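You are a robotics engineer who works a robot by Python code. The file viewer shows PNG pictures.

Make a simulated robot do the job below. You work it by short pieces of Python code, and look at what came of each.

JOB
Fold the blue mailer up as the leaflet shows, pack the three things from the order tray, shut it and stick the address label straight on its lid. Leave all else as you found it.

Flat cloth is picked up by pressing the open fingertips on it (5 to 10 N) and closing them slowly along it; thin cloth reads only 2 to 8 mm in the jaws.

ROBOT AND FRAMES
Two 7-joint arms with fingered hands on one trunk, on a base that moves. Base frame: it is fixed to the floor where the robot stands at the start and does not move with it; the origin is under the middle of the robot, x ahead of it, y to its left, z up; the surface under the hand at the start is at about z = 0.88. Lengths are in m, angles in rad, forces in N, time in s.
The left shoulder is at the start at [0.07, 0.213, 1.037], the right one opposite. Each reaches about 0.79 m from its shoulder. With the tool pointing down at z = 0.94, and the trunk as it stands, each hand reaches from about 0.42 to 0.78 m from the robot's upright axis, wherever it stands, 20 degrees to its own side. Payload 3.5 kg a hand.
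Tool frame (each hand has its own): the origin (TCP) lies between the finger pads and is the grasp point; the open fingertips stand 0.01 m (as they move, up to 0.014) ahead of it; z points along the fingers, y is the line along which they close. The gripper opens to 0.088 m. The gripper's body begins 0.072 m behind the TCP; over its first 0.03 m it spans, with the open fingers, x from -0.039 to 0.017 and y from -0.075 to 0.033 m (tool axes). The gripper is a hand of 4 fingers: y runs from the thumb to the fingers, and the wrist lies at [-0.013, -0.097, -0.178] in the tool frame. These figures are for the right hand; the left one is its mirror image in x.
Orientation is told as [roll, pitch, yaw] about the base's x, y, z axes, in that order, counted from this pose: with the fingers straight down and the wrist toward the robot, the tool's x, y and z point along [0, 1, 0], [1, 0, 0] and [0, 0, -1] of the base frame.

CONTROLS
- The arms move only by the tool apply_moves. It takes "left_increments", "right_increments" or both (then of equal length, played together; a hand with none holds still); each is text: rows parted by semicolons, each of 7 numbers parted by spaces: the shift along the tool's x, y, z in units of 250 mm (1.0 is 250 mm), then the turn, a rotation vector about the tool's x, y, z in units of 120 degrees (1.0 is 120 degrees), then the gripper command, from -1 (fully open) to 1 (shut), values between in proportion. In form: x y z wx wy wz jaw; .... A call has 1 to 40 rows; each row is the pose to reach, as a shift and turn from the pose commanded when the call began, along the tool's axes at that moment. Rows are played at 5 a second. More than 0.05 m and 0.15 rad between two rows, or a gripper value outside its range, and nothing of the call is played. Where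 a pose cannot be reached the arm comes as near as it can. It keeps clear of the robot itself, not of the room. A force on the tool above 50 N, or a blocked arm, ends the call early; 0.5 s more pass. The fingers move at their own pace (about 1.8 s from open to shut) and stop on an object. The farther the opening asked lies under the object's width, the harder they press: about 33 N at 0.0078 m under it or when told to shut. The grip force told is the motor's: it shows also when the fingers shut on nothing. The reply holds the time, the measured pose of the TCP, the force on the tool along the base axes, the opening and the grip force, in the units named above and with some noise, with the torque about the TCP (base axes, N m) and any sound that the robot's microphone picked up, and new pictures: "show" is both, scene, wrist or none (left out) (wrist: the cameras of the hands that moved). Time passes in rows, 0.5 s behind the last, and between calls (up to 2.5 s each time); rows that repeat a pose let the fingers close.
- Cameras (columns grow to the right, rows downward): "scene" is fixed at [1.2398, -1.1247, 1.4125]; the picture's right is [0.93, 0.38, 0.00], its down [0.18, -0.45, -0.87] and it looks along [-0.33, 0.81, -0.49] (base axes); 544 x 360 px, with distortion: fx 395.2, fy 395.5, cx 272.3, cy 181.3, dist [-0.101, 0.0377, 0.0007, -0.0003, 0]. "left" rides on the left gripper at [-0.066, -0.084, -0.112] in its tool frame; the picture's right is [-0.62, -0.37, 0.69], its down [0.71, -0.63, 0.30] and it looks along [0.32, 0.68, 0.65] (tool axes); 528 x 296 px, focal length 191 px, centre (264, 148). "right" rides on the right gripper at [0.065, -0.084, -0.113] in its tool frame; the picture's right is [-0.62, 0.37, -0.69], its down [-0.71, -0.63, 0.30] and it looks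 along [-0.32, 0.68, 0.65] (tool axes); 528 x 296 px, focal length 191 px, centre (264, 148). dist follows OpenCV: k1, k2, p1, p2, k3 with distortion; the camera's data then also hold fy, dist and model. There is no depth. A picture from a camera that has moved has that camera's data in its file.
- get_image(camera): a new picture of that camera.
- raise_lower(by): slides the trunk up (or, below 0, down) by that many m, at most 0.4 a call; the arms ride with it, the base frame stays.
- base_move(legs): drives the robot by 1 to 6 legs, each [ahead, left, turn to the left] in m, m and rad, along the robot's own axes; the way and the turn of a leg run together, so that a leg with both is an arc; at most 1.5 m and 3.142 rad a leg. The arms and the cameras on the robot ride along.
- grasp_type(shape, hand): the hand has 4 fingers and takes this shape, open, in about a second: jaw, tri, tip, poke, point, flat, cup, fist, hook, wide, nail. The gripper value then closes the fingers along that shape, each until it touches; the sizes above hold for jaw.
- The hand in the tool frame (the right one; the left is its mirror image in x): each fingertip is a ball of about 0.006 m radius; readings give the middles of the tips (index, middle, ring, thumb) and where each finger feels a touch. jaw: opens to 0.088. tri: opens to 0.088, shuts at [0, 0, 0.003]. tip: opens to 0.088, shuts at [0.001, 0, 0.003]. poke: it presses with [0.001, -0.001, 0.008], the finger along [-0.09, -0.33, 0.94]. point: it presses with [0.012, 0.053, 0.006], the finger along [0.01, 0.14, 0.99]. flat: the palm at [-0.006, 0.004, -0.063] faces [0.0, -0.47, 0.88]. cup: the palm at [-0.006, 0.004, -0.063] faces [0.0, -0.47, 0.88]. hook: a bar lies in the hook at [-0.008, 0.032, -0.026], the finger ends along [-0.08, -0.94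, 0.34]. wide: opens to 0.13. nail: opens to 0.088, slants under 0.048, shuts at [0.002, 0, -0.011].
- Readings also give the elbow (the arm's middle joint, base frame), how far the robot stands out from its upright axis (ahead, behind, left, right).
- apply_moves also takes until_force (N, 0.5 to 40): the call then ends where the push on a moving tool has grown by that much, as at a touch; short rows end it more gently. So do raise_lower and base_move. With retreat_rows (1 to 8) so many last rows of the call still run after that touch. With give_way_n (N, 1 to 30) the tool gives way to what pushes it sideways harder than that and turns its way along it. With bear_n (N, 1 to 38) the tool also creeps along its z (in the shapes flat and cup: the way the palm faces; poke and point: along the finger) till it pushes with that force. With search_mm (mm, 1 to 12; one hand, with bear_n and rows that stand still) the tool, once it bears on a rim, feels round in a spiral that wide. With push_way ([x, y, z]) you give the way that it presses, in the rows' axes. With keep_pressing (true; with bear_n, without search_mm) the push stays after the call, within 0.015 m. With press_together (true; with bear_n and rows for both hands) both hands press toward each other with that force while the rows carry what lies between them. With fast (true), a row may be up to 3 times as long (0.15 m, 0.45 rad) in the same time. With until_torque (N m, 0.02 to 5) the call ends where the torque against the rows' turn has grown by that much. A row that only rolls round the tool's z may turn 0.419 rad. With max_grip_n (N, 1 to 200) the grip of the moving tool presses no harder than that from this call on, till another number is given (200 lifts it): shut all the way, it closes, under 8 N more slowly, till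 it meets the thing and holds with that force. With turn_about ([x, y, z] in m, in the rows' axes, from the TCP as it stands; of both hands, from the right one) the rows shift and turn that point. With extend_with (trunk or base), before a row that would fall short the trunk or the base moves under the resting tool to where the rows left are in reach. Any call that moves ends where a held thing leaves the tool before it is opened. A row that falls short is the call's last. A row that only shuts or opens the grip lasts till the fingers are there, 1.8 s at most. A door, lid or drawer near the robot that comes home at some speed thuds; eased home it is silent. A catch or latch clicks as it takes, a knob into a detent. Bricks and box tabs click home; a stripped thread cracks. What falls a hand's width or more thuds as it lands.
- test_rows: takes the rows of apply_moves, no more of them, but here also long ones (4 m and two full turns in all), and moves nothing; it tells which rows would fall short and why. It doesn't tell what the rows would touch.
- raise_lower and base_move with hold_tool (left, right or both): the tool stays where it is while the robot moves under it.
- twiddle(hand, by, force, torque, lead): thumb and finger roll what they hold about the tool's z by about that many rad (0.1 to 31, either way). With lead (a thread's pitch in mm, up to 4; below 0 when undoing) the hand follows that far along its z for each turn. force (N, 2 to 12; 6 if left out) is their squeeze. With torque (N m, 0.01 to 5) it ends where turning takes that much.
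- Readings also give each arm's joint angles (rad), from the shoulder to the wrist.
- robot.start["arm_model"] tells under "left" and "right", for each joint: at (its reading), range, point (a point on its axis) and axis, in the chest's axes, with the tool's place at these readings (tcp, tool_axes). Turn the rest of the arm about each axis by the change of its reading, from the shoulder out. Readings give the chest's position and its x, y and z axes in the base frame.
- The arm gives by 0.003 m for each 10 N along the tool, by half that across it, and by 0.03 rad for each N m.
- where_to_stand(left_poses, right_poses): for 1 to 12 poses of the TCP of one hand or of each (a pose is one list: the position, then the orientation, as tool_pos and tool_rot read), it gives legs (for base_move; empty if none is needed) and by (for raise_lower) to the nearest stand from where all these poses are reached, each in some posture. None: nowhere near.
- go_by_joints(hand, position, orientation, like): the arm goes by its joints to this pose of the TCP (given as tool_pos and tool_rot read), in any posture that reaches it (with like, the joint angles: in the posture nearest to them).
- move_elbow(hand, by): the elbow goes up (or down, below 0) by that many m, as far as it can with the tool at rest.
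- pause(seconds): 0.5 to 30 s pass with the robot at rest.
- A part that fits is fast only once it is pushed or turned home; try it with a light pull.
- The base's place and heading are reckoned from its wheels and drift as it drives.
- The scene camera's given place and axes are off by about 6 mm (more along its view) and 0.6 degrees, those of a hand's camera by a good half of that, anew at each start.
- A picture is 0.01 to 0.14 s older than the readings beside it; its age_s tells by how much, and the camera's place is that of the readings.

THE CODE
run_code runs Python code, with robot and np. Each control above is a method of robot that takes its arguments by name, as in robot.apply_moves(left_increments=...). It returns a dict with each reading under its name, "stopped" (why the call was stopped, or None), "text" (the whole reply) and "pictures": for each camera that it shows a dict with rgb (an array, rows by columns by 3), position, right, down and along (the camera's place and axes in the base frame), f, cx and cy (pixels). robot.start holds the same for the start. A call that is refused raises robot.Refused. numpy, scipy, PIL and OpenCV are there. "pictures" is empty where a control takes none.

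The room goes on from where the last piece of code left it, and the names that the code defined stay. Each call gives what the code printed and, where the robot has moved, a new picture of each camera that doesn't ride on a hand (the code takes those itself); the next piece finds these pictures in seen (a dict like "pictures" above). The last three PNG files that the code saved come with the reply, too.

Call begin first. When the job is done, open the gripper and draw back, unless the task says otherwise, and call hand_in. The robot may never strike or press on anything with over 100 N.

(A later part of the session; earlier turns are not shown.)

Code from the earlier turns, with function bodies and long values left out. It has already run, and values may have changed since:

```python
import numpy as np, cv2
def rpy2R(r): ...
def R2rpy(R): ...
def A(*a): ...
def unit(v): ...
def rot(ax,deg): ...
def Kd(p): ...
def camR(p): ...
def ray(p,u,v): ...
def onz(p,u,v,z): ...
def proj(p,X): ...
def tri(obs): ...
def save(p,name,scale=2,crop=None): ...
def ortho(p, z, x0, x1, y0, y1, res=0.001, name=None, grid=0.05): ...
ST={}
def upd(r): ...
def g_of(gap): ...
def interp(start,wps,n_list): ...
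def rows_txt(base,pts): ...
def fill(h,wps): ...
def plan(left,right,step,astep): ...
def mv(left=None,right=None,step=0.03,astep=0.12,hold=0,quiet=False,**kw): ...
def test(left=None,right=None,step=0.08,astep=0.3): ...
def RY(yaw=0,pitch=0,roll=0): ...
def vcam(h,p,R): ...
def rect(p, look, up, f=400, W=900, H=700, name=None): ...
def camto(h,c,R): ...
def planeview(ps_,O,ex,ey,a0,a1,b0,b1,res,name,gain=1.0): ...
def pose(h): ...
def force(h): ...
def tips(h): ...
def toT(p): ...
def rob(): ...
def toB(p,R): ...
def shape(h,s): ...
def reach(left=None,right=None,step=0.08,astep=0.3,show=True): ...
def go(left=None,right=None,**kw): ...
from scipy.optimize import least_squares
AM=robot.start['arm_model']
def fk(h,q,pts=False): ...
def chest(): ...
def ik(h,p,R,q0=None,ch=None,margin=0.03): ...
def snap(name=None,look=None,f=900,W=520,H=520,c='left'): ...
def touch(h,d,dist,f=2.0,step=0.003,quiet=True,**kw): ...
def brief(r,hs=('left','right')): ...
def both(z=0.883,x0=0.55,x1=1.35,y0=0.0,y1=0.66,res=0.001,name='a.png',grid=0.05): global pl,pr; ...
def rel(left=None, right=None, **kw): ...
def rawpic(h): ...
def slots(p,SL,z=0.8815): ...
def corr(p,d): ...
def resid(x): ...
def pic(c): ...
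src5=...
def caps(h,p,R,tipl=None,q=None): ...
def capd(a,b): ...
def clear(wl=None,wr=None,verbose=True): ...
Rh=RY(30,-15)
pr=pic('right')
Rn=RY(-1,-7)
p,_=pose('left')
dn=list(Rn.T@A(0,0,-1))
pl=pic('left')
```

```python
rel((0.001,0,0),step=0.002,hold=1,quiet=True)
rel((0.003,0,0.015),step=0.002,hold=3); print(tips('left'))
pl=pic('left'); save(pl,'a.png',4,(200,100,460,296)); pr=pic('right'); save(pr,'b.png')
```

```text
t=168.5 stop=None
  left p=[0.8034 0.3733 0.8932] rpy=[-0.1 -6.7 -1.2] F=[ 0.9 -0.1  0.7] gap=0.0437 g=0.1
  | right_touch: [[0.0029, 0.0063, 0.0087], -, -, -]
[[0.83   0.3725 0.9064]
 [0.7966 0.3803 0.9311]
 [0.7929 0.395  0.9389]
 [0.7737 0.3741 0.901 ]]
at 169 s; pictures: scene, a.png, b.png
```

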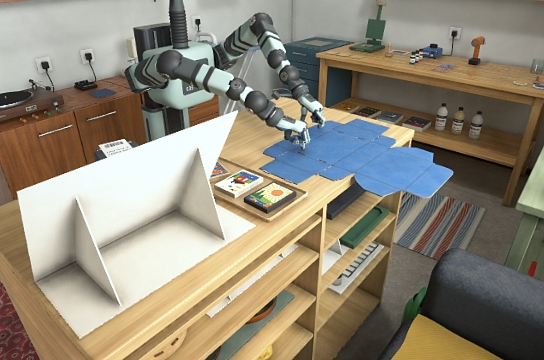

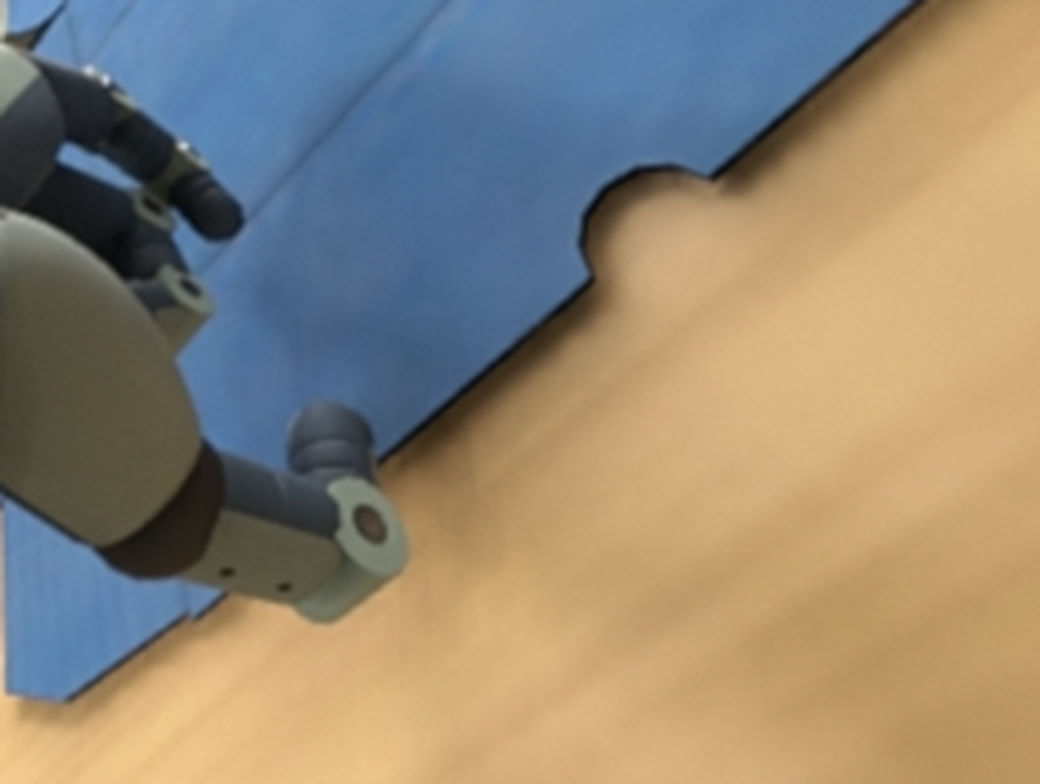

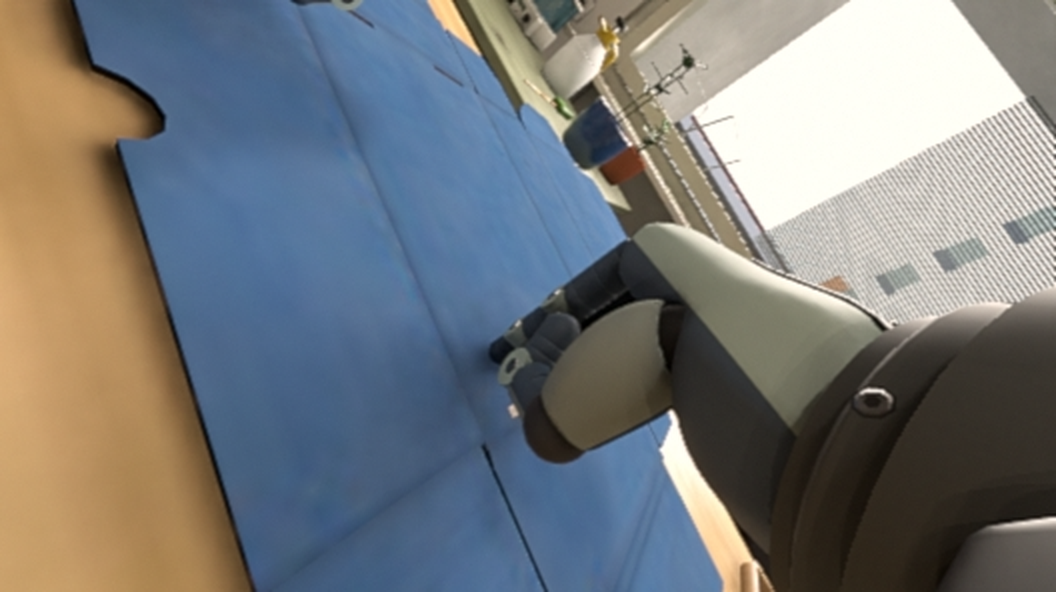

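```python
rel(right=(0,0,0),hold=8,bear_n=18,push_way=list(Rh.T@A(0,0,-1)),keep_pressing=True); print(ST['right_fingertips'])
Rn=RY(-1,-13)
mv(left=[(A(0.788,0.374,0.895),Rn),(A(0.788,0.374,0.886),Rn)],quiet=True)
touch('left',A(0,0,-1),0.012,3.0,0.0015,quiet=False)
dn=list(Rn.T@A(0,0,-1))
rel((0,0,0),hold=4,bear_n=4,push_way=dn); print(tips('left')[3])
for i in range(4):
    rel((0.005,0,0),step=0.002,hold=3,bear_n=4,push_way=dn); print(tips('left')[3])
    if force('left')[0]<-4: break
pl=pic('left'); save(pl,'a.png',4,(200,100,460,296)); pr=pic('right'); save(pr,'b.png')
```

```text
t=170.5 stop=None
  right p=[0.8658 0.2219 0.8898] rpy=[ -0.1 -16.4  30. ] F=[-3.9 -1.5 18.8] gap=0.0003 g=0.1
  | right_touch: [[0.0036, 0.0055, 0.0097], -, -, -]
[[0.0029, 0.0029, 0.0029], [-0.0083, -0.0047, -0.04], [-0.021, -0.0056, -0.045], [0.0054, -0.0025, -0.0347]]
t=173.3 stop=stopped in row 4 (left hand): FORCE; 
  left p=[0.7872 0.3739 0.8821] rpy=[  0.2 -12.9  -0.8] F=[-0.6 -0.5  1.3] gap=0.0437 g=0.0
  | left_touch: [-, -, -, [0.0032, -0.0318, -0.0048]]
  | right_touch: [[0.003, 0.0071, 0.0084], -, -, -]
t=174.4 stop=None
  left p=[0.7872 0.3738 0.8818] rpy=[  0.2 -12.9  -0.8] F=[ 0.1 -0.7  4.1] gap=0.0429 g=0.1
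  | left_touch: [-, -, -, [0.0032, -0.031, -0.0047]]
  | right_touch: [[0.003, 0.0068, 0.0094], -, -, -]
[0.7569 0.374  0.887 ]
t=176.0 stop=None
  left p=[0.7925 0.3742 0.8822] rpy=[  0.2 -12.9  -0.8] F=[-1.2  0.2  3.7] gap=0.0429 g=0.0
  | left_touch: [-, -, -, [0.0028, -0.0316, -0.0052]]
  | right_touch: [[0.0023, 0.0071, 0.0089], -, -, -]
[0.7616 0.3743 0.8873]
t=177.3 stop=None
  left p=[0.7963 0.3739 0.8818] rpy=[  0.1 -12.9  -0.7] F=[-2.3  0.7  4.4] gap=0.0439 g=0.2
  | left_touch: [-, -, -, [0.0034, -0.0325, -0.0047]]
  | right_touch: [[0.0032, 0.0066, 0.0088], -, -, -]
[0.7654 0.3739 0.8869]
t=179.0 stop=None
  left p=[0.8012 0.3729 0.8821] rpy=[  0.2 -12.7  -0.8] F=[-3.5  0.4  4. ] gap=0.0428 g=0.1
  | left_touch: [-, -, -, [0.0023, -0.0282, -0.0052]]
  | right_touch: [[0.0028, 0.0069, 0.0096], -, -, -]
[0.7703 0.3733 0.8868]
t=180.6 stop=None
  left p=[0.8063 0.375  0.8822] rpy=[  0.2 -12.8  -0.8] F=[-5.1  2.3  4. ] gap=0.0433 g=0.0
  | left_touch: [-, -, -, [0.0018, -0.0267, -0.0068]]
  | right_touch: [[0.0025, 0.0077, 0.0087], -, -, -]
[0.7754 0.3754 0.8869]
at 181 s; pictures: scene, a.png, b.png
```

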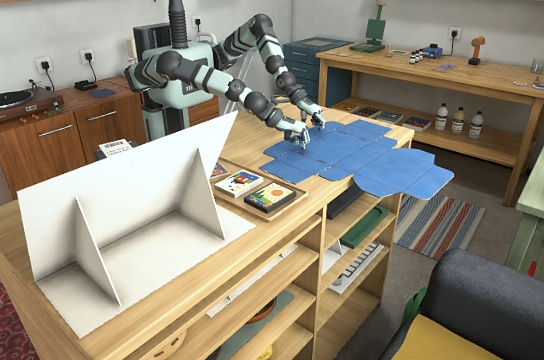

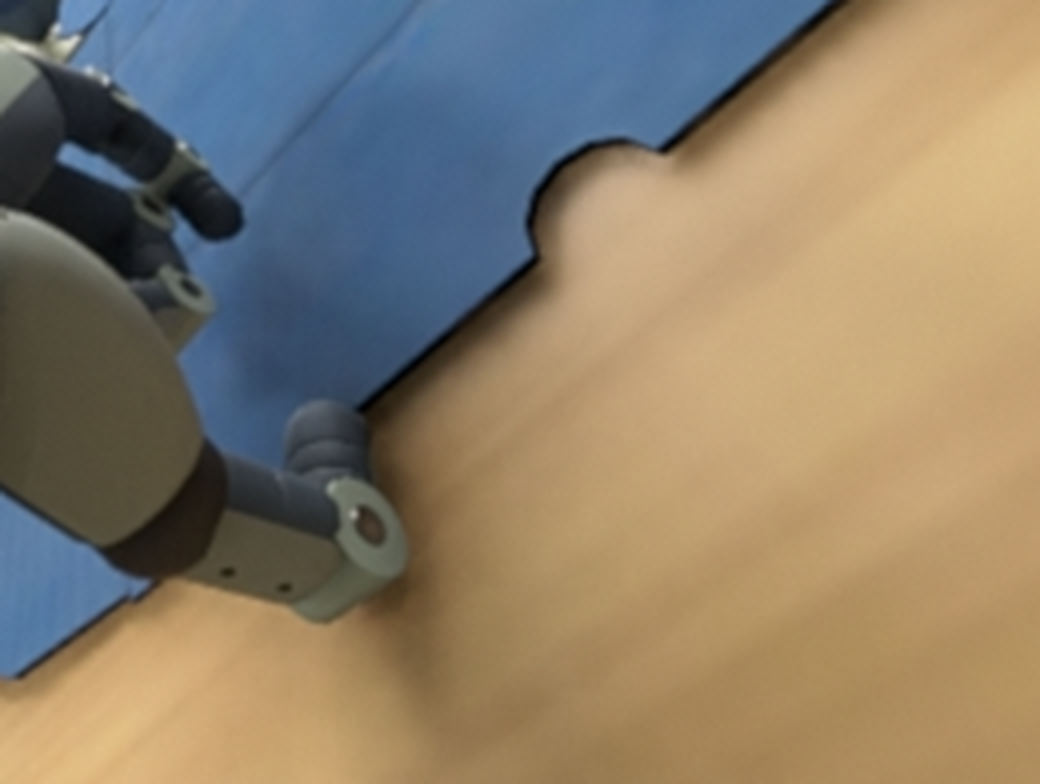

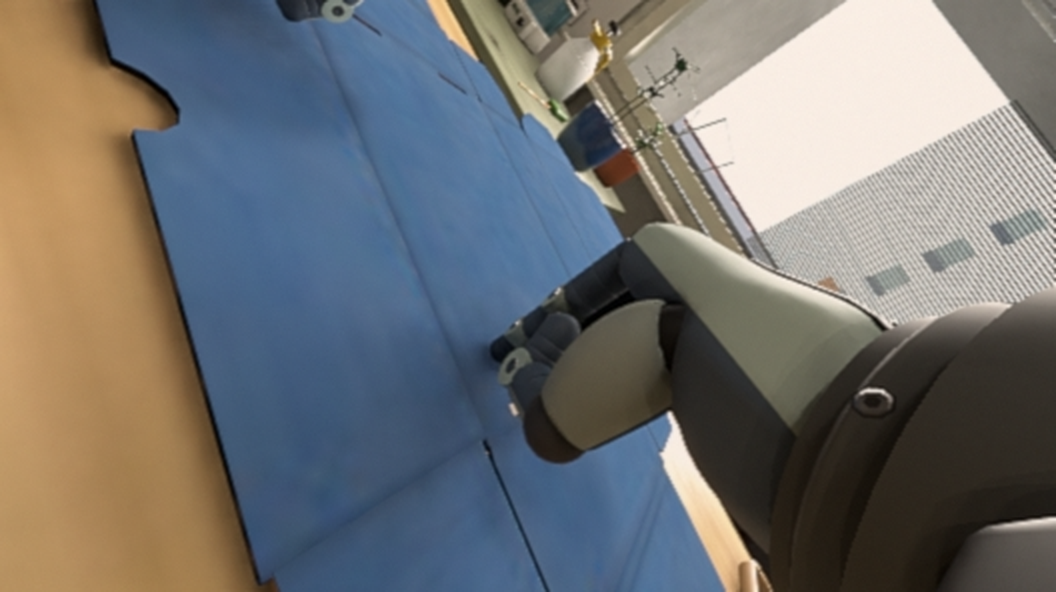

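```python
fw=list(Rn.T@A(1,0,0))
rel((0,0,0.006),step=0.001,hold=1,bear_n=5,push_way=fw); print(tips('left')[3])
pl=pic('left'); save(pl,'a.png',4,(200,100,460,296)); pr=pic('right'); save(pr,'b.png')
```

```text
t=182.3 stop=None
  left p=[0.807  0.374  0.8839] rpy=[  0.2 -12.8  -0.8] F=[-3.   1.4 -0.4] gap=0.0434 g=0.1
  | left_touch: [-, -, -, [0.002, -0.0252, -0.0035]]
  | right_touch: [[0.0033, 0.0075, 0.0078], -, -, -]
[0.7777 0.3728 0.8893]
at 182 s; pictures: scene, a.png, b.png
```

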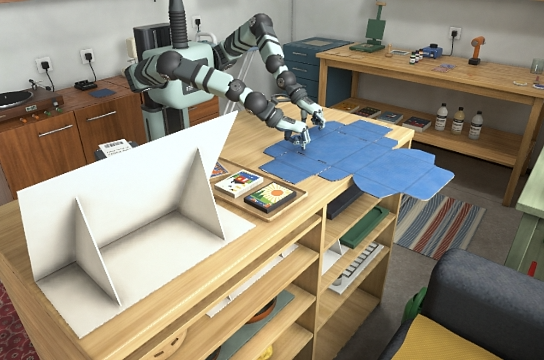

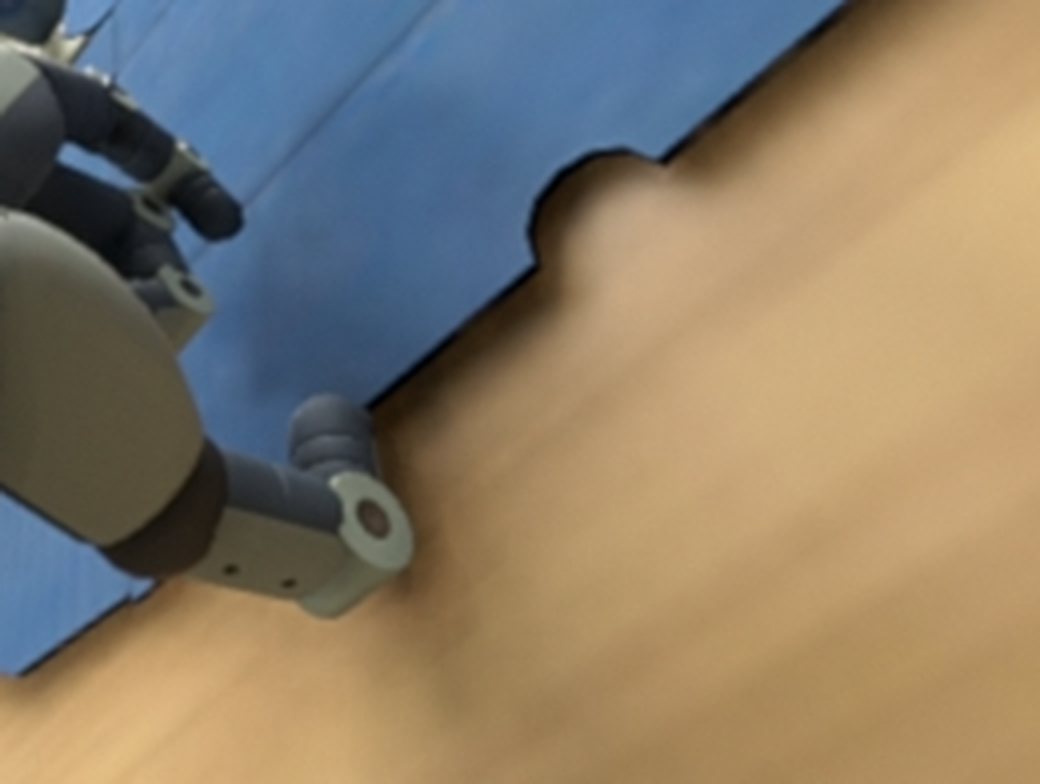

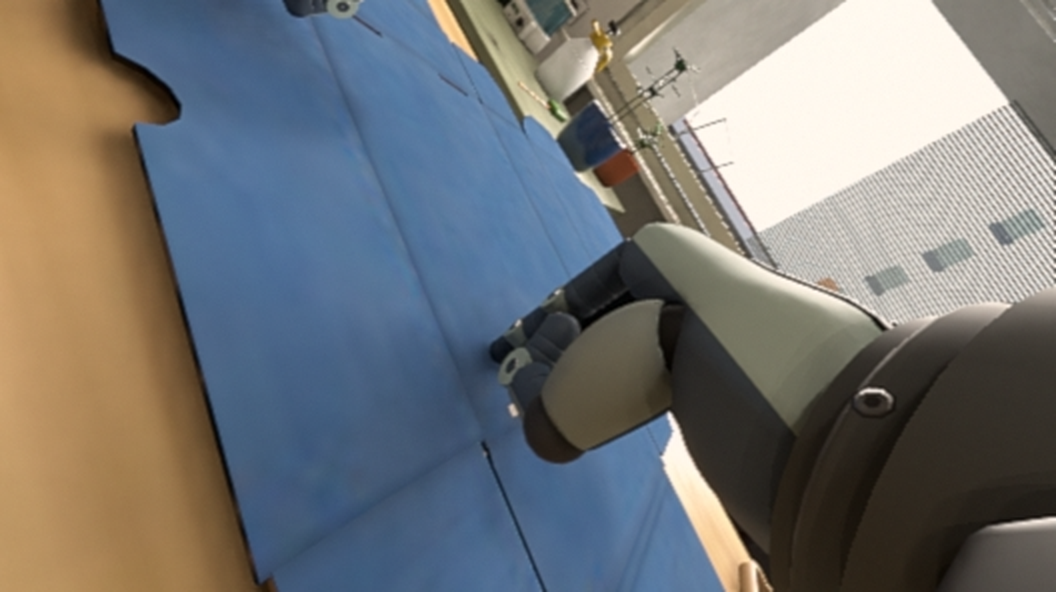

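```python
rel((0.001,0,0.014),step=0.002,hold=1,bear_n=4,push_way=fw); print(tips('left')[3])
pl=pic('left'); save(pl,'a.png',4,(200,100,460,296)); pr=pic('right'); save(pr,'b.png')
```

```text
t=184.4 stop=None
  left p=[0.8145 0.3722 0.8998] rpy=[  0.2 -12.8  -0.8] F=[0.1 0.9 0.2] gap=0.0436 g=0.0
  | right_touch: [[0.0034, 0.0072, 0.009], -, -, -]
[0.7839 0.3726 0.9052]
at 184 s; pictures: scene, a.png, b.png
```

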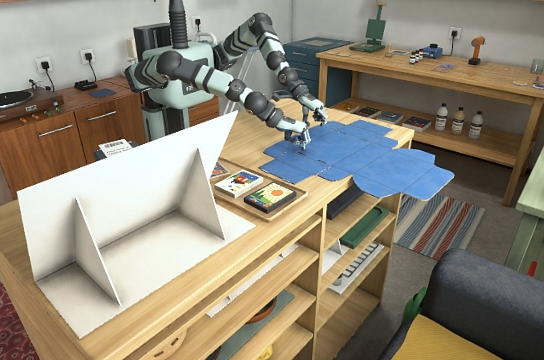

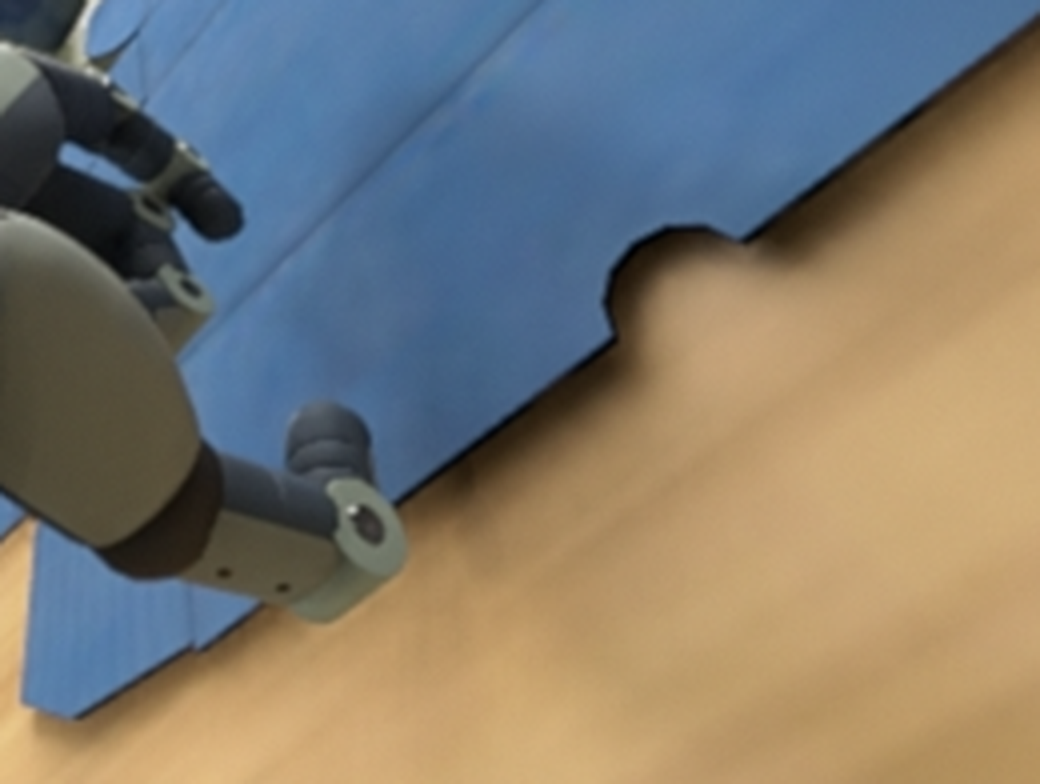

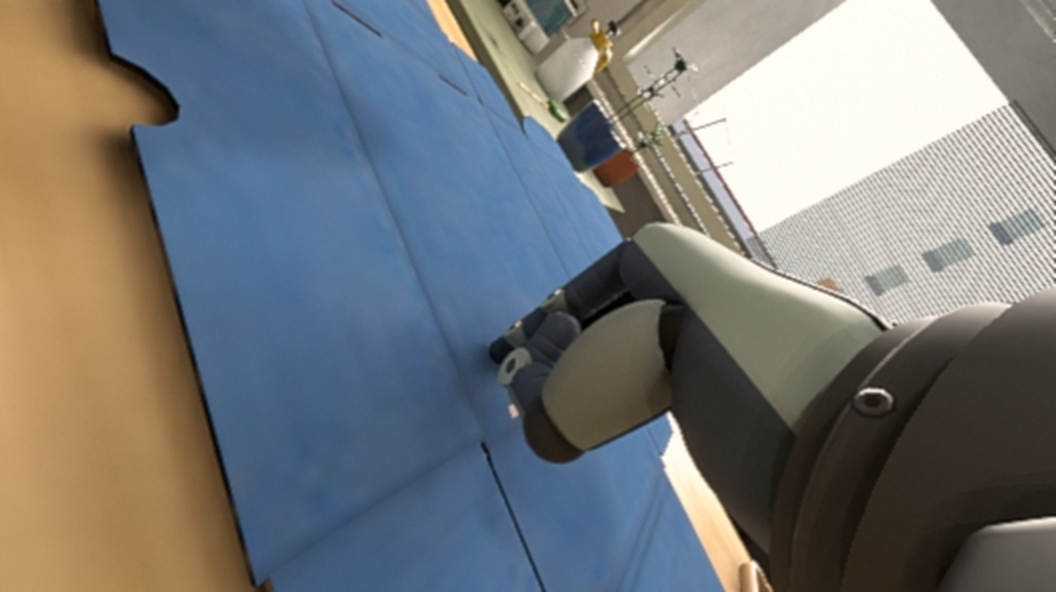

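```python
mv(left=[(A(0.793,0.374,0.900),Rn),(A(0.793,0.374,0.886),Rn)],quiet=True)
touch('left',A(0,0,-1),0.012,3.0,0.0015,quiet=False)
rel((0,0,0.0007),quiet=True)
touch('left',A(1,0,0),0.022,5.0,0.002,quiet=False); print(tips('left')[3])
rel((0,0,0),hold=3,bear_n=5,push_way=fw); print(tips('left')[3])
rel((0.001,0,0.010),step=0.002,hold=1,bear_n=5,push_way=fw); print(tips('left')[3])
pl=pic('left'); save(pl,'a.png',4,(200,100,460,296)); pr=pic('right'); save(pr,'b.png')
```

```text
t=186.8 stop=stopped in row 5 (left hand): FORCE; 
  left p=[0.7944 0.3742 0.8823] rpy=[  0.2 -12.9  -1.2] F=[-0.3  0.1  0.7] gap=0.0436 g=0.0
  | left_touch: [-, -, -, [0.0031, -0.0322, -0.0052]]
  | right_touch: [[0.0026, 0.006, 0.0087], -, -, -]
t=189.9 stop=None
  left p=[0.8146 0.3766 0.8846] rpy=[ -0.1 -13.1  -1.3] F=[-5.   1.4  0.9] gap=0.0432 g=0.0
  | left_touch: [-, -, -, [0.0004, -0.0257, -0.0042]]
  | right_touch: [[0.0034, 0.0077, 0.0091], -, -, -]
[0.7841 0.3766 0.8889]
t=190.9 stop=None
  left p=[0.8149 0.3761 0.8828] rpy=[ -0.1 -13.1  -1.3] F=[-4.1  2.3  0.8] gap=0.0434 g=0.1
  | left_touch: [-, -, -, [0.0004, -0.0249, -0.0051]]
  | right_touch: [[0.0027, 0.0071, 0.0093], -, -, -]
[0.7847 0.3771 0.8869]
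t=192.6 stop=None
  left p=[0.8216 0.3761 0.8937] rpy=[ -0.1 -13.1  -1.2] F=[-0.5 -0.1  0. ] gap=0.0434 g=0.0
  | right_touch: [[0.0029, 0.0072, 0.0081], -, -, -]
[0.7907 0.3754 0.8984]
at 193 s; pictures: scene, a.png, b.png
```

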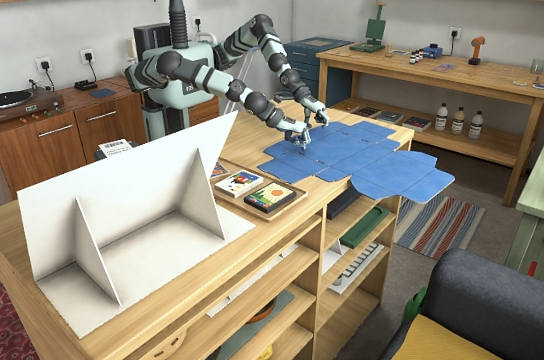

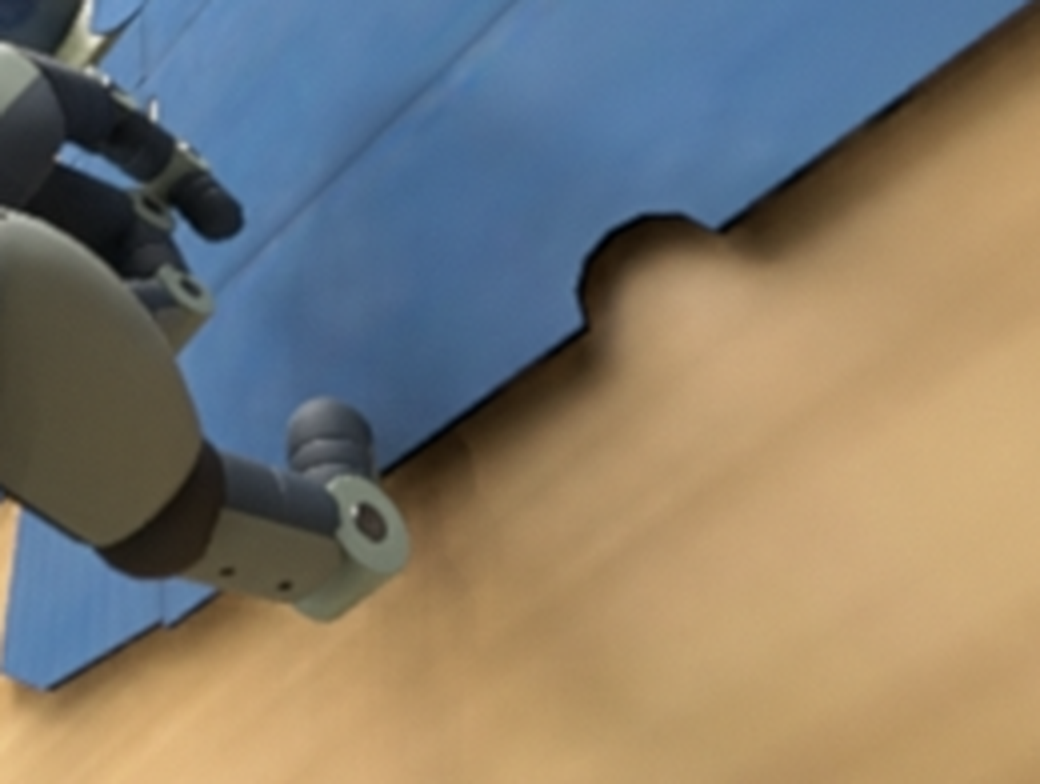

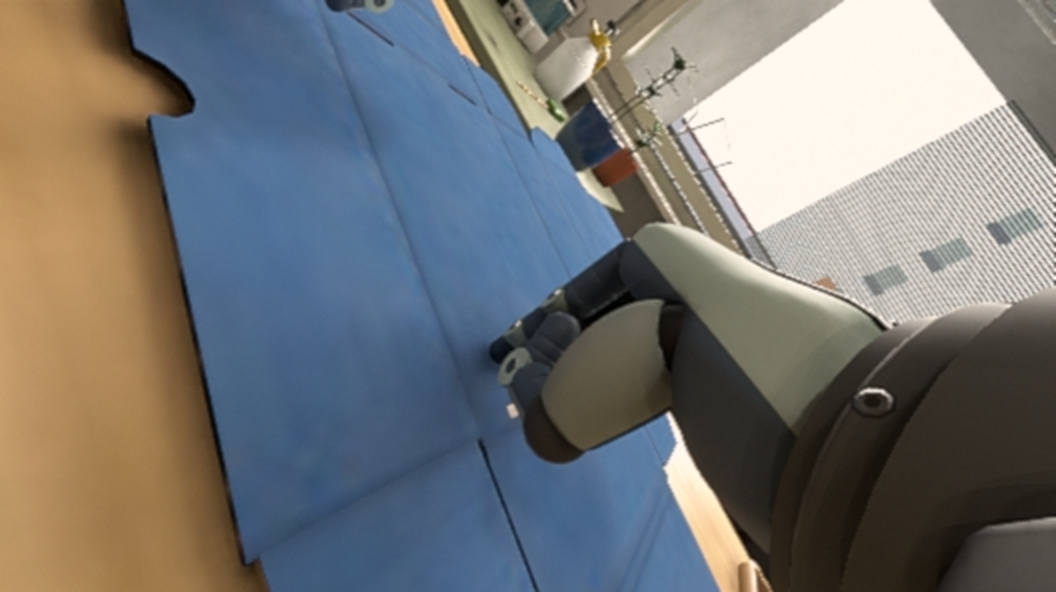

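```python
rel((0,0,0.05),(0,0,0.05),quiet=True)
go(left=[(A(0.84,0.50,1.02),RY(-20,-10))],right=[(A(0.84,0.13,1.02),RY(20,-10))],hold=2,quiet=True)
shape('left','point'); shape('right','point')
BOX=A(0.925,0.312,-3.0)
def B2T(u,v,z=0.0,box=None):
    b=BOX if box is None else box; c,s=np.cos(np.radians(b[2])),np.sin(np.radians(b[2]))
    return A(b[0]+c*u-s*v,b[1]+s*u+c*v,0.881+z)
def T2B(P,box=None):
    b=BOX if box is None else box; c,s=np.cos(np.radians(b[2])),np.sin(np.radians(b[2])); d=np.array(P)-A(b[0],b[1],0.881)
    return A(c*d[0]+s*d[1],-s*d[0]+c*d[1],d[2])
SUV=[(-0.0403,0.1118),(0.0403,0.1118),(-0.0403,-0.1118),(0.0403,-0.1118)]
def fitbox(pairs):
    f=lambda b: np.concatenate([(B2T(u,v,0,b)-np.array([*X[:2],0.881]))[:2] for (u,v),X in pairs])
    s=least_squares(f,BOX.copy()); return s.x,np.abs(s.fun).max()
def locate(cams=('left','right')):
    global BOX
    pairs=[]
    for c in cams:
        p=pic(c); o=slots(p,[B2T(u,v)[:2] for u,v in SUV]); pairs+=[(SUV[i],X) for i,uv,X in o]
    print(len(pairs),'slots',[(a,b[:2].round(4).tolist()) for a,b in pairs])
    if len(set(a for a,b in pairs))>=2: BOX,e=fitbox(pairs); print('BOX',BOX,e)
locate()
both(x0=0.7,z=0.8825)
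ps=pic('scene')
print('iron board',onz(ps,180,52,0.85),onz(ps,270,44,0.85),'sideboard top front',onz(ps,216,72,0.8),onz(ps,142,92,0.8),onz(ps,0,122,0.8))
print(tips('left'),tips('right'))
```

```text
6 slots [((-0.0403, 0.1118), [0.9036, 0.4216]), ((0.0403, 0.1118), [0.9841, 0.4119]), ((0.0403, -0.1118), [0.957, 0.1897]), ((0.0403, 0.1118), [0.9851, 0.4112]), ((-0.0403, -0.1118), [0.8782, 0.1995]), ((0.0403, -0.1118), [0.9586, 0.1898])]
BOX [ 0.9311  0.3055 -6.7981] 0.0008815003174774683
iron board [-0.8396  1.1191  0.85  ] [-0.5237  1.7574  0.85  ] sideboard top front [-0.3458  1.0043  0.8   ] [-0.3475  0.4532  0.8   ] [-0.4928 -0.2252  0.8   ]
[[0.8865 0.4704 1.0276]
 [0.8304 0.5116 1.0654]
 [0.832  0.5246 1.07  ]
 [0.8571 0.4771 1.0462]] [[0.8891 0.1607 1.0285]
 [0.8324 0.1199 1.0593]
 [0.8356 0.1075 1.0642]
 [0.8609 0.1543 1.0463]]
at 200 s; pictures: scene, a.png
```

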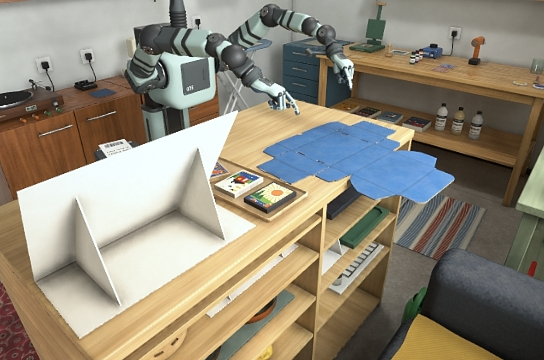

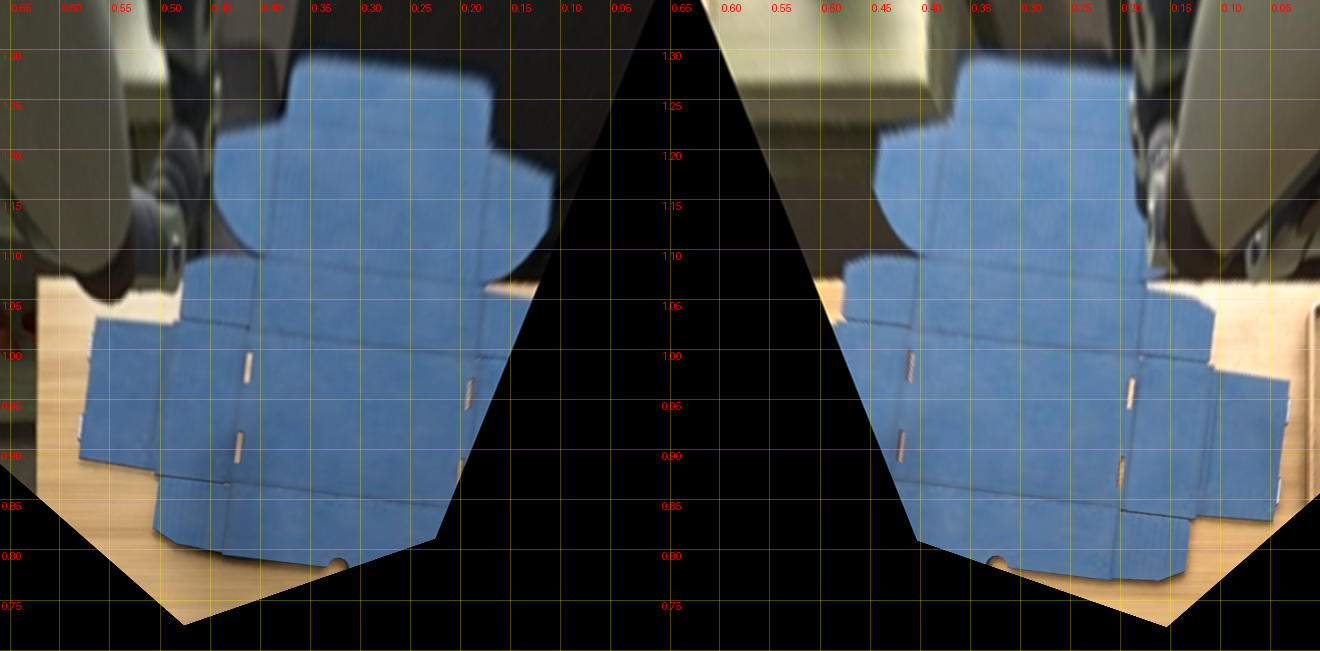

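```python
def tipoff(h,i=0): return np.array(ST[h+'_fingertips'][i],float)
def at(P,R,off): return (np.array(P,float)-R@np.array(off,float),R)
PT={'left':A(-0.012,0.053,0),'right':A(0.012,0.053,0)}
Rp=RY(0,-14)
go(left=[at((0.985,0.47,0.93),Rp,PT['left']),at((0.985,0.47,0.895),Rp,PT['left'])],quiet=True)
touch('left',A(0,0,-1),0.015,3.5,0.002,quiet=False); print(tips('left'))
dn=list(Rp.T@A(0,0,-1))
rel((0,0,0),hold=4,bear_n=6,push_way=dn,quiet=True)
rel((-0.13,0.01,0),step=0.01,bear_n=6,push_way=dn); print(tips('left'))
rel((0,0,0.06),quiet=True)
BOX=A(0.91,0.31,-1); both(x0=0.7,z=0.8825)
```

```text
t=203.9 stop=stopped in row 8 (left hand): FORCE; 
  left p=[0.9361 0.4821 0.874 ] rpy=[ -0.3 -14.2  -0.2] F=[0.6 0.6 2.4] gap=0.0000 g=0.1
  | left_touch: [[-0.0126, 0.0531, 0.004], -, -, -]
[[0.9882 0.4696 0.8879]
 [0.9183 0.4908 0.9193]
 [0.9152 0.5036 0.9236]
 [0.9562 0.467  0.903 ]]
t=208.4 stop=None
  left p=[0.807  0.4902 0.8733] rpy=[ -0.4 -14.8  -0.2] F=[ 1.5 -0.1  7.6] gap=0.0804 g=0.1
  | left_touch: [[-0.0111, 0.0513, 0.0026], -, -, -]
[[0.8575 0.4797 0.8864]
 [0.7887 0.499  0.9183]
 [0.7856 0.5118 0.9226]
 [0.8268 0.4752 0.9025]]
at 209 s; pictures: scene, a.png
```

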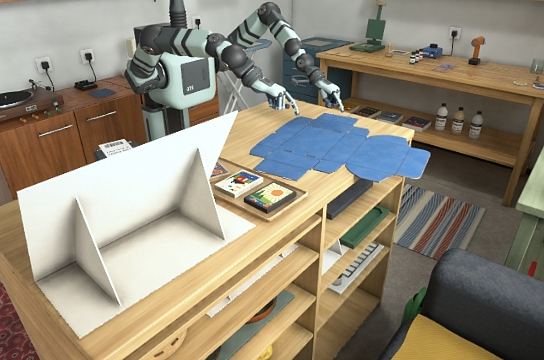

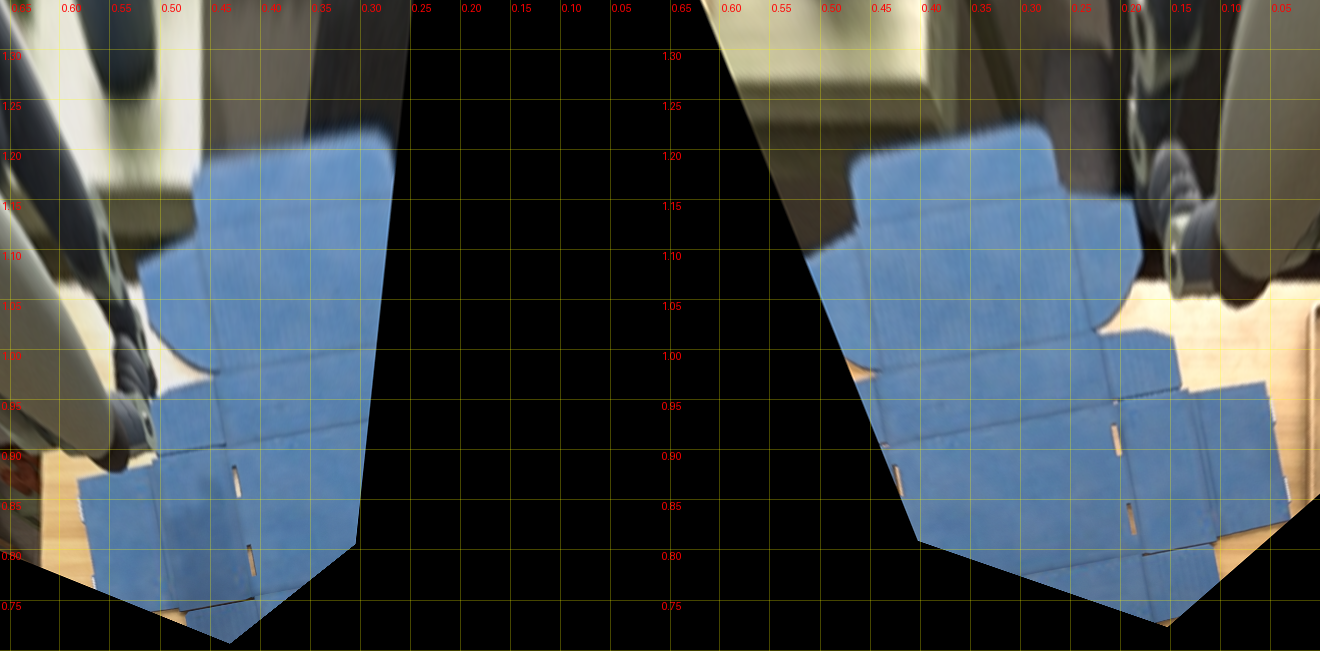

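```python
BOX=A(0.849,0.306,10.5)
go(left=[(A(0.76,0.50,1.01),RY(-20,-10))],right=[(A(0.76,0.13,1.01),RY(20,-10))],hold=2,quiet=True)
locate()
def setdown(L=None,Rr=None,RL=None,RR=None,f=3.5):
    w={}
    for h,P,R in(('left',L,RL),('right',Rr,RR)):
        if P is not None: w[h]=[at(P+A(0,0,0.05),R,PT[h]),at(P+A(0,0,0.016),R,PT[h])]
    go(**w,quiet=True)
    for h in w: touch(h,A(0,0,-1),0.02,f,0.002)
def drag(uvL,uvR,boxes,RL,RR,step=0.01):
    zl=pose('left')[0][2]; zr=pose('right')[0][2]; wl=[];wr=[]
    l0=pose('left')[0]-B2T(*uvL); r0=pose('right')[0]-B2T(*uvR)
    for b in boxes:
        wl.append((B2T(*uvL,0,b)+l0,RL)); wr.append((B2T(*uvR,0,b)+r0,RR))
    return go(left=wl,right=wr,step=step,bear_n=5,push_way=list(RL.T@A(0,0,-1)))
Rp=RY(0,-12)
uvL=(0.02,0.03); uvR=(0.02,-0.19)
setdown(B2T(*uvL),B2T(*uvR),Rp,Rp)
rel((0,0,0),(0,0,0),hold=5,bear_n=5,push_way=list(Rp.T@A(0,0,-1)))
drag(uvL,uvR,[A(0.78,0.34,3),A(0.72,0.40,0)],Rp,Rp)
BOX=A(0.72,0.40,0)
both(x0=0.5,x1=1.15,z=0.8825,y1=0.75,y0=0.1)
```

```text
1 slots [((-0.0403, 0.1118), [0.7899, 0.4101])]
t=221.2 stop=None
  left p=[0.8091 0.351  0.8742] rpy=[ -0.2 -12.7  -0.2] F=[ 1.2 -0.5  3.7] gap=0.0806 g=0.0
  right p=[0.8514 0.1111 0.8735] rpy=[ -0.  -13.1   0.2] F=[-0.9  0.2  5.5] gap=0.0000 g=0.0
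  | left_touch: [[-0.0117, 0.0516, 0.0026], -, -, -]
  | right_touch: [[0.0113, 0.0534, 0.0033], -, -, -]
t=225.7 stop=None
  left p=[0.6855 0.4428 0.8752] rpy=[ -0.3 -12.1  -0. ] F=[ 1.7 -0.7  4.8] gap=0.0806 g=0.2
  right p=[0.6886 0.1977 0.8764] rpy=[ -0.2 -11.8  -0. ] F=[ 0.6 -1.   4.4] gap=0.0000 g=0.2
  | left_touch: [[-0.0108, 0.0519, 0.003], -, -, -]
  | right_touch: [[0.0126, 0.051, 0.0043], -, -, -]
at 226 s; pictures: scene, a.png
```

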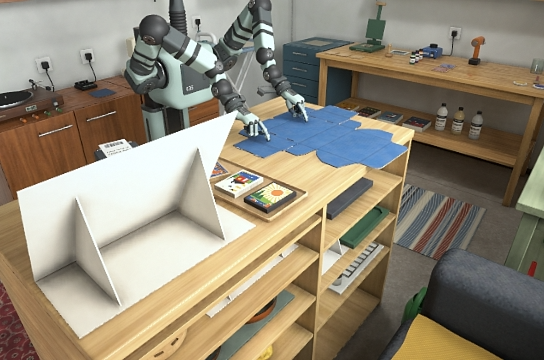

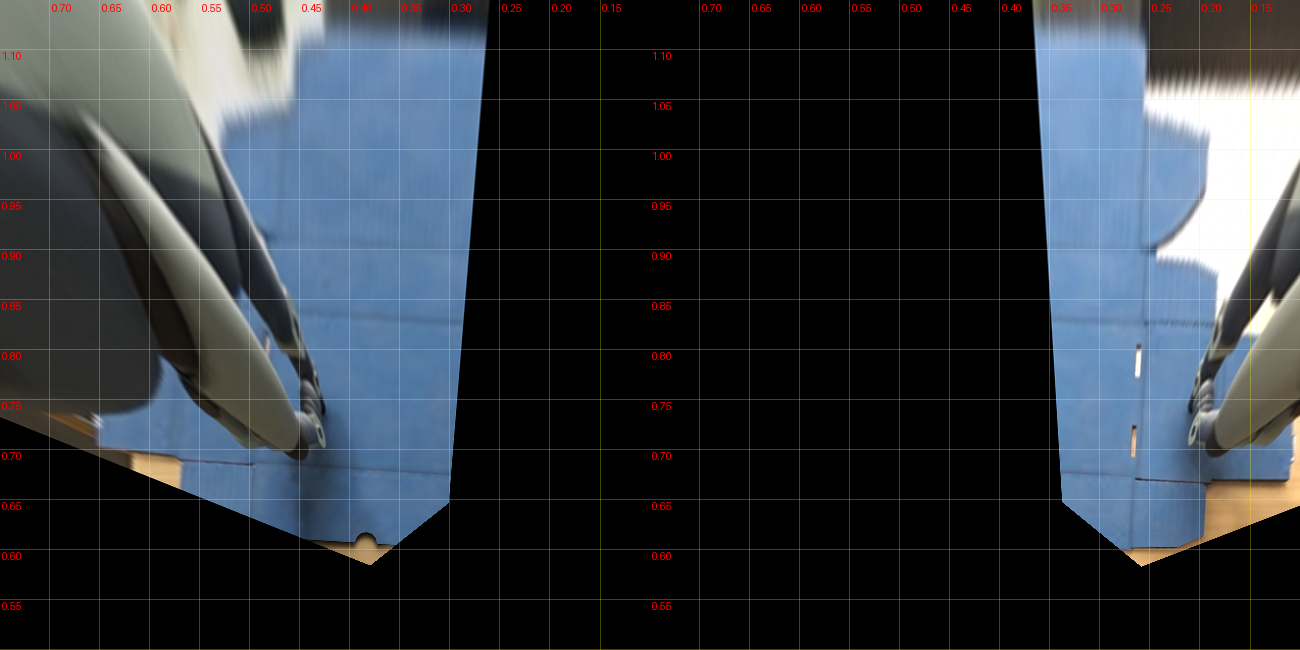

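```python
rel((0,0,0.06),(0,0,0.06),quiet=True)
for w in [(A(0.45,0.90,1.05),RY(75,10)),(A(0.40,0.95,1.05),RY(90,10))]:
    print(reach(left=[(A(0.70,0.62,1.05),RY(20,0)),w]))
go(left=[(A(0.70,0.62,1.05),RY(20,0)),(A(0.45,0.90,1.05),RY(75,10))],right=[(A(0.68,0.20,1.04),RY(0,0))],hold=2)
pl=pic('left'); save(pl,'a.png'); ortho(pl,0.0,-0.9,1.6,-0.2,2.0,0.003,'b.png',0.2);
```

```text
True
True
t=233.5 stop=None
  left p=[0.4501 0.9    1.0499] rpy=[ 0.2  9.9 75.1] F=[ 0.1 -0.2  0.4] gap=0.0000 g=0.0
  right p=[0.6815 0.2042 1.0388] rpy=[ 0.5 -0.1 -0.3] F=[ 0.6 -0.2 -0.4] gap=0.0000 g=0.1
at 234 s; pictures: scene, a.png, b.png
```

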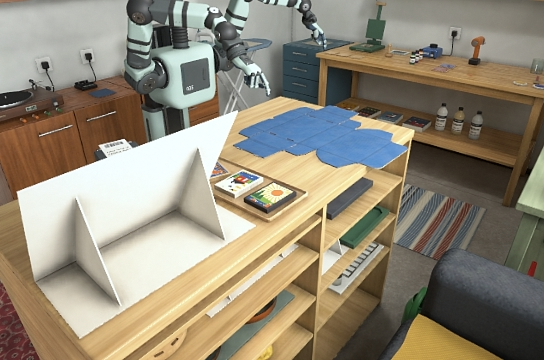

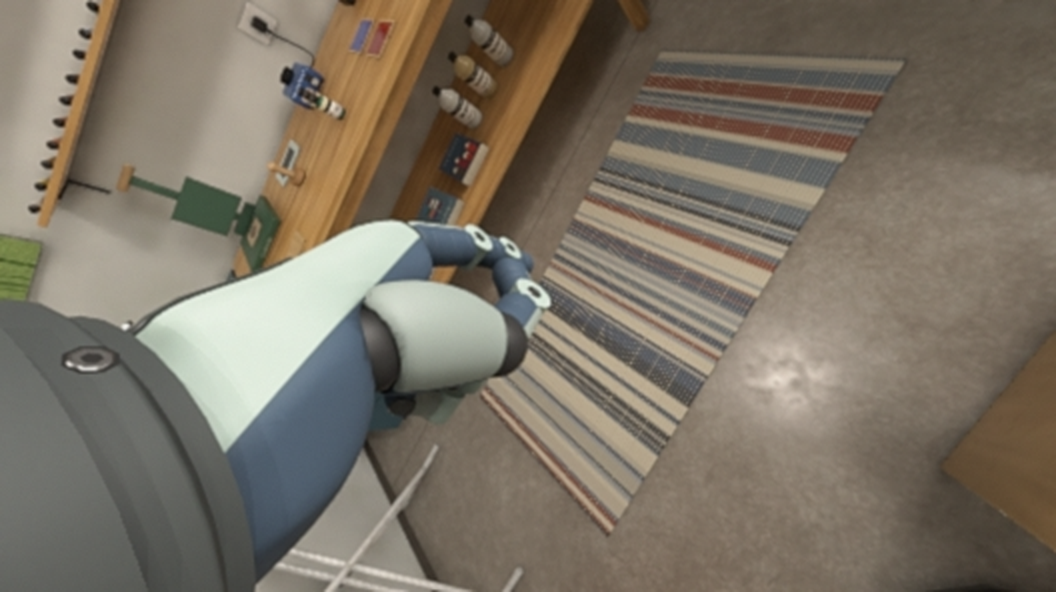

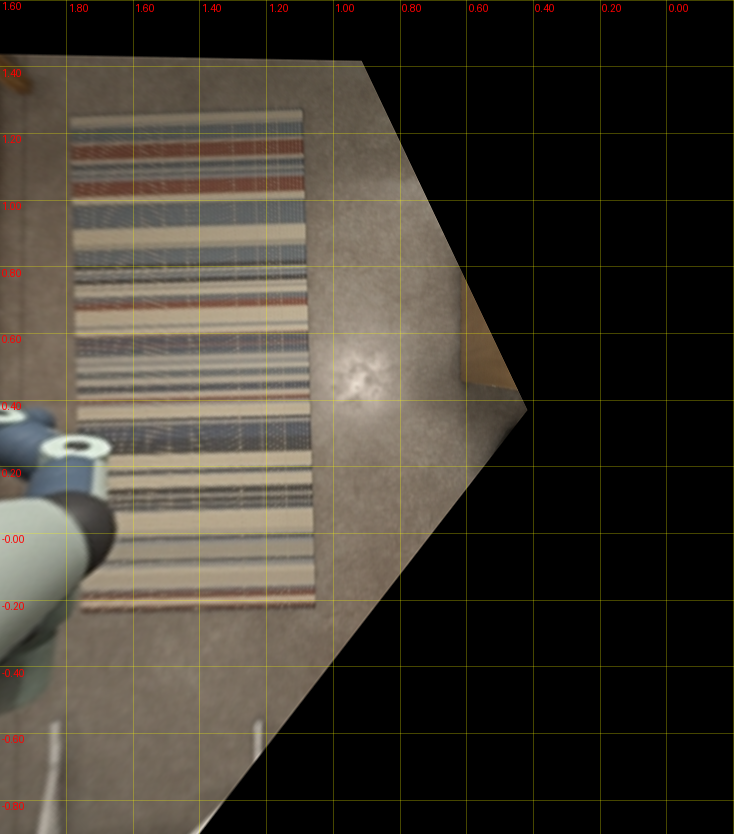

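```python
def frame(a_t,b_t,a_w,b_w):
    # rotation taking tool direction a_t to a_w exactly, and b_t as near as possible to b_w
    def F(a,b):
        a=unit(a); b=unit(np.array(b,float)-a*np.dot(a,b)); return np.array([a,b,np.cross(a,b)]).T
    return F(a_w,b_w)@F(a_t,b_t).T
rng=np.random.default_rng(0)
def ikbest(h,p,R,ch=None,n=8):
    rg=np.array(AM[h]['range']); out=[]
    for i in range(n):
        q0=None if i==0 else rg[:,0]+(rg[:,1]-rg[:,0])*(0.15+0.7*rng.random(7))
        q,e=ik(h,p,R,q0,ch); out.append((round(e,4),q))
    out.sort(key=lambda t:(t[0]>0.001,t[0] if t[0]>0.001 else -np.min(np.minimum(t[1]-rg[:,0],rg[:,1]-t[1]))))
    return out[0]
FT=A(0.0088,0.0842,-0.012)
def spat(ang,box,r=0.045,v=0.09,tilt=8,slew=0):
    a=np.radians(ang); w=A(np.cos(a),0,np.sin(a)); nrm=A(-np.sin(a),0,np.cos(a))
    P=B2T(0.078,v,0,box)+w*r-nrm*0.007
    f=rot(nrm,slew)@(A(0,-1,0)*np.cos(np.radians(tilt))+nrm*np.sin(np.radians(tilt)))
    R=frame((0,0.88,0.47),(0,-0.47,0.88),f,nrm)
    return at(P,R,FT)
bx=A(0.51,0.55,0)
for ch in [(0.05,0.55,1.037),(0.14,0.55,1.037),(0.14,0.62,1.037)]:
    print(ch)
    for ang in(0,45,90,115):
        p,R=spat(ang,bx); e,q=ikbest('left',p,R,ch); print(ang,e,q.round(2), 'elbow',(np.array(ch)+fk('left',q,True)[2][3]).round(2))
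```

```text
(0.05, 0.55, 1.037)
0 0.0 [ 1.    0.42  2.13  0.51  0.29 -1.72  1.  ] elbow [0.36 0.86 0.9 ]
45 0.02 [ 1.16  0.38  1.9   0.42  0.   -1.98  0.59] elbow [0.38 0.85 0.93]
90 0.0102 [ 1.42  0.48  1.41  0.6   0.   -1.98 -0.26] elbow [0.39 0.87 0.99]
115 0.0 [ 1.62  0.58  1.11  0.86  0.03 -1.79 -0.77] elbow [0.38 0.9  1.04]
(0.14, 0.55, 1.037)
0 0.0 [ 0.66  0.71  2.08  1.23 -0.67 -1.38  1.71] elbow [0.37 0.94 0.86]
45 0.0 [ 1.07  0.73  1.87  1.09  0.37 -1.75  0.17] elbow [0.42 0.94 0.93]
90 0.0 [ 1.47  0.84  1.32  1.29 -0.13 -1.69 -0.21] elbow [0.42 0.96 1.01]
115 0.0 [ 1.81  0.83  0.77  1.43 -0.71 -1.49 -0.24] elbow [0.42 0.97 1.07]
(0.14, 0.62, 1.037)
0 0.0 [ 0.66  0.65  2.12  1.35 -0.21 -1.23  1.28] elbow [0.37 0.99 0.85]
45 0.0 [ 1.    0.63  1.87  1.18 -0.13 -1.57  0.59] elbow [0.43 0.98 0.91]
90 0.0 [ 1.47  0.73  1.37  1.35  0.04 -1.52 -0.32] elbow [0.44 1.01 1.01]
115 0.0 [ 1.83  0.7   0.78  1.51 -0.59 -1.31 -0.33] elbow [0.44 1.01 1.08]
at 234 s; pictures: none, as the robot has not moved
```

```python
go(left=[(A(0.70,0.62,1.05),RY(20,0)),(A(0.72,0.46,1.03),RY(-10,-5))],right=[(A(0.72,0.16,1.03),RY(10,-5))],quiet=True)
def drive(x,y,hd=0.0,**kw):
    c=rob(); a=np.radians(c[2]); d=A(x-c[0],y-c[1])
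    legs=[[float(np.cos(a)*d[0]+np.sin(a)*d[1]),float(-np.sin(a)*d[0]+np.cos(a)*d[1]),0.0]]
    if abs(hd-c[2])>0.7: legs.append([0,0,float(np.radians(hd-c[2]))])
    r=upd(robot.base_move(legs=legs,**kw)); print('drive',r['stopped'],rob()); return r
drive(0.0,0.43)
BOX=A(0.755,0.374,-3); locate()
both(x0=0.45,x1=1.15,z=0.8825,y1=0.75,y0=0.1)
```

```text
drive None [-0.0053  0.4297 -0.1033]
5 slots [((-0.0403, 0.1118), [0.7195, 0.4907]), ((0.0403, 0.1118), [0.7999, 0.4858]), ((-0.0403, 0.1118), [0.7207, 0.4894]), ((0.0403, 0.1118), [0.8011, 0.4846]), ((-0.0403, -0.1118), [0.7072, 0.267])]
BOX [ 0.7538  0.3761 -3.3357] 0.0007449024428115014
at 241 s; pictures: scene, a.png
```

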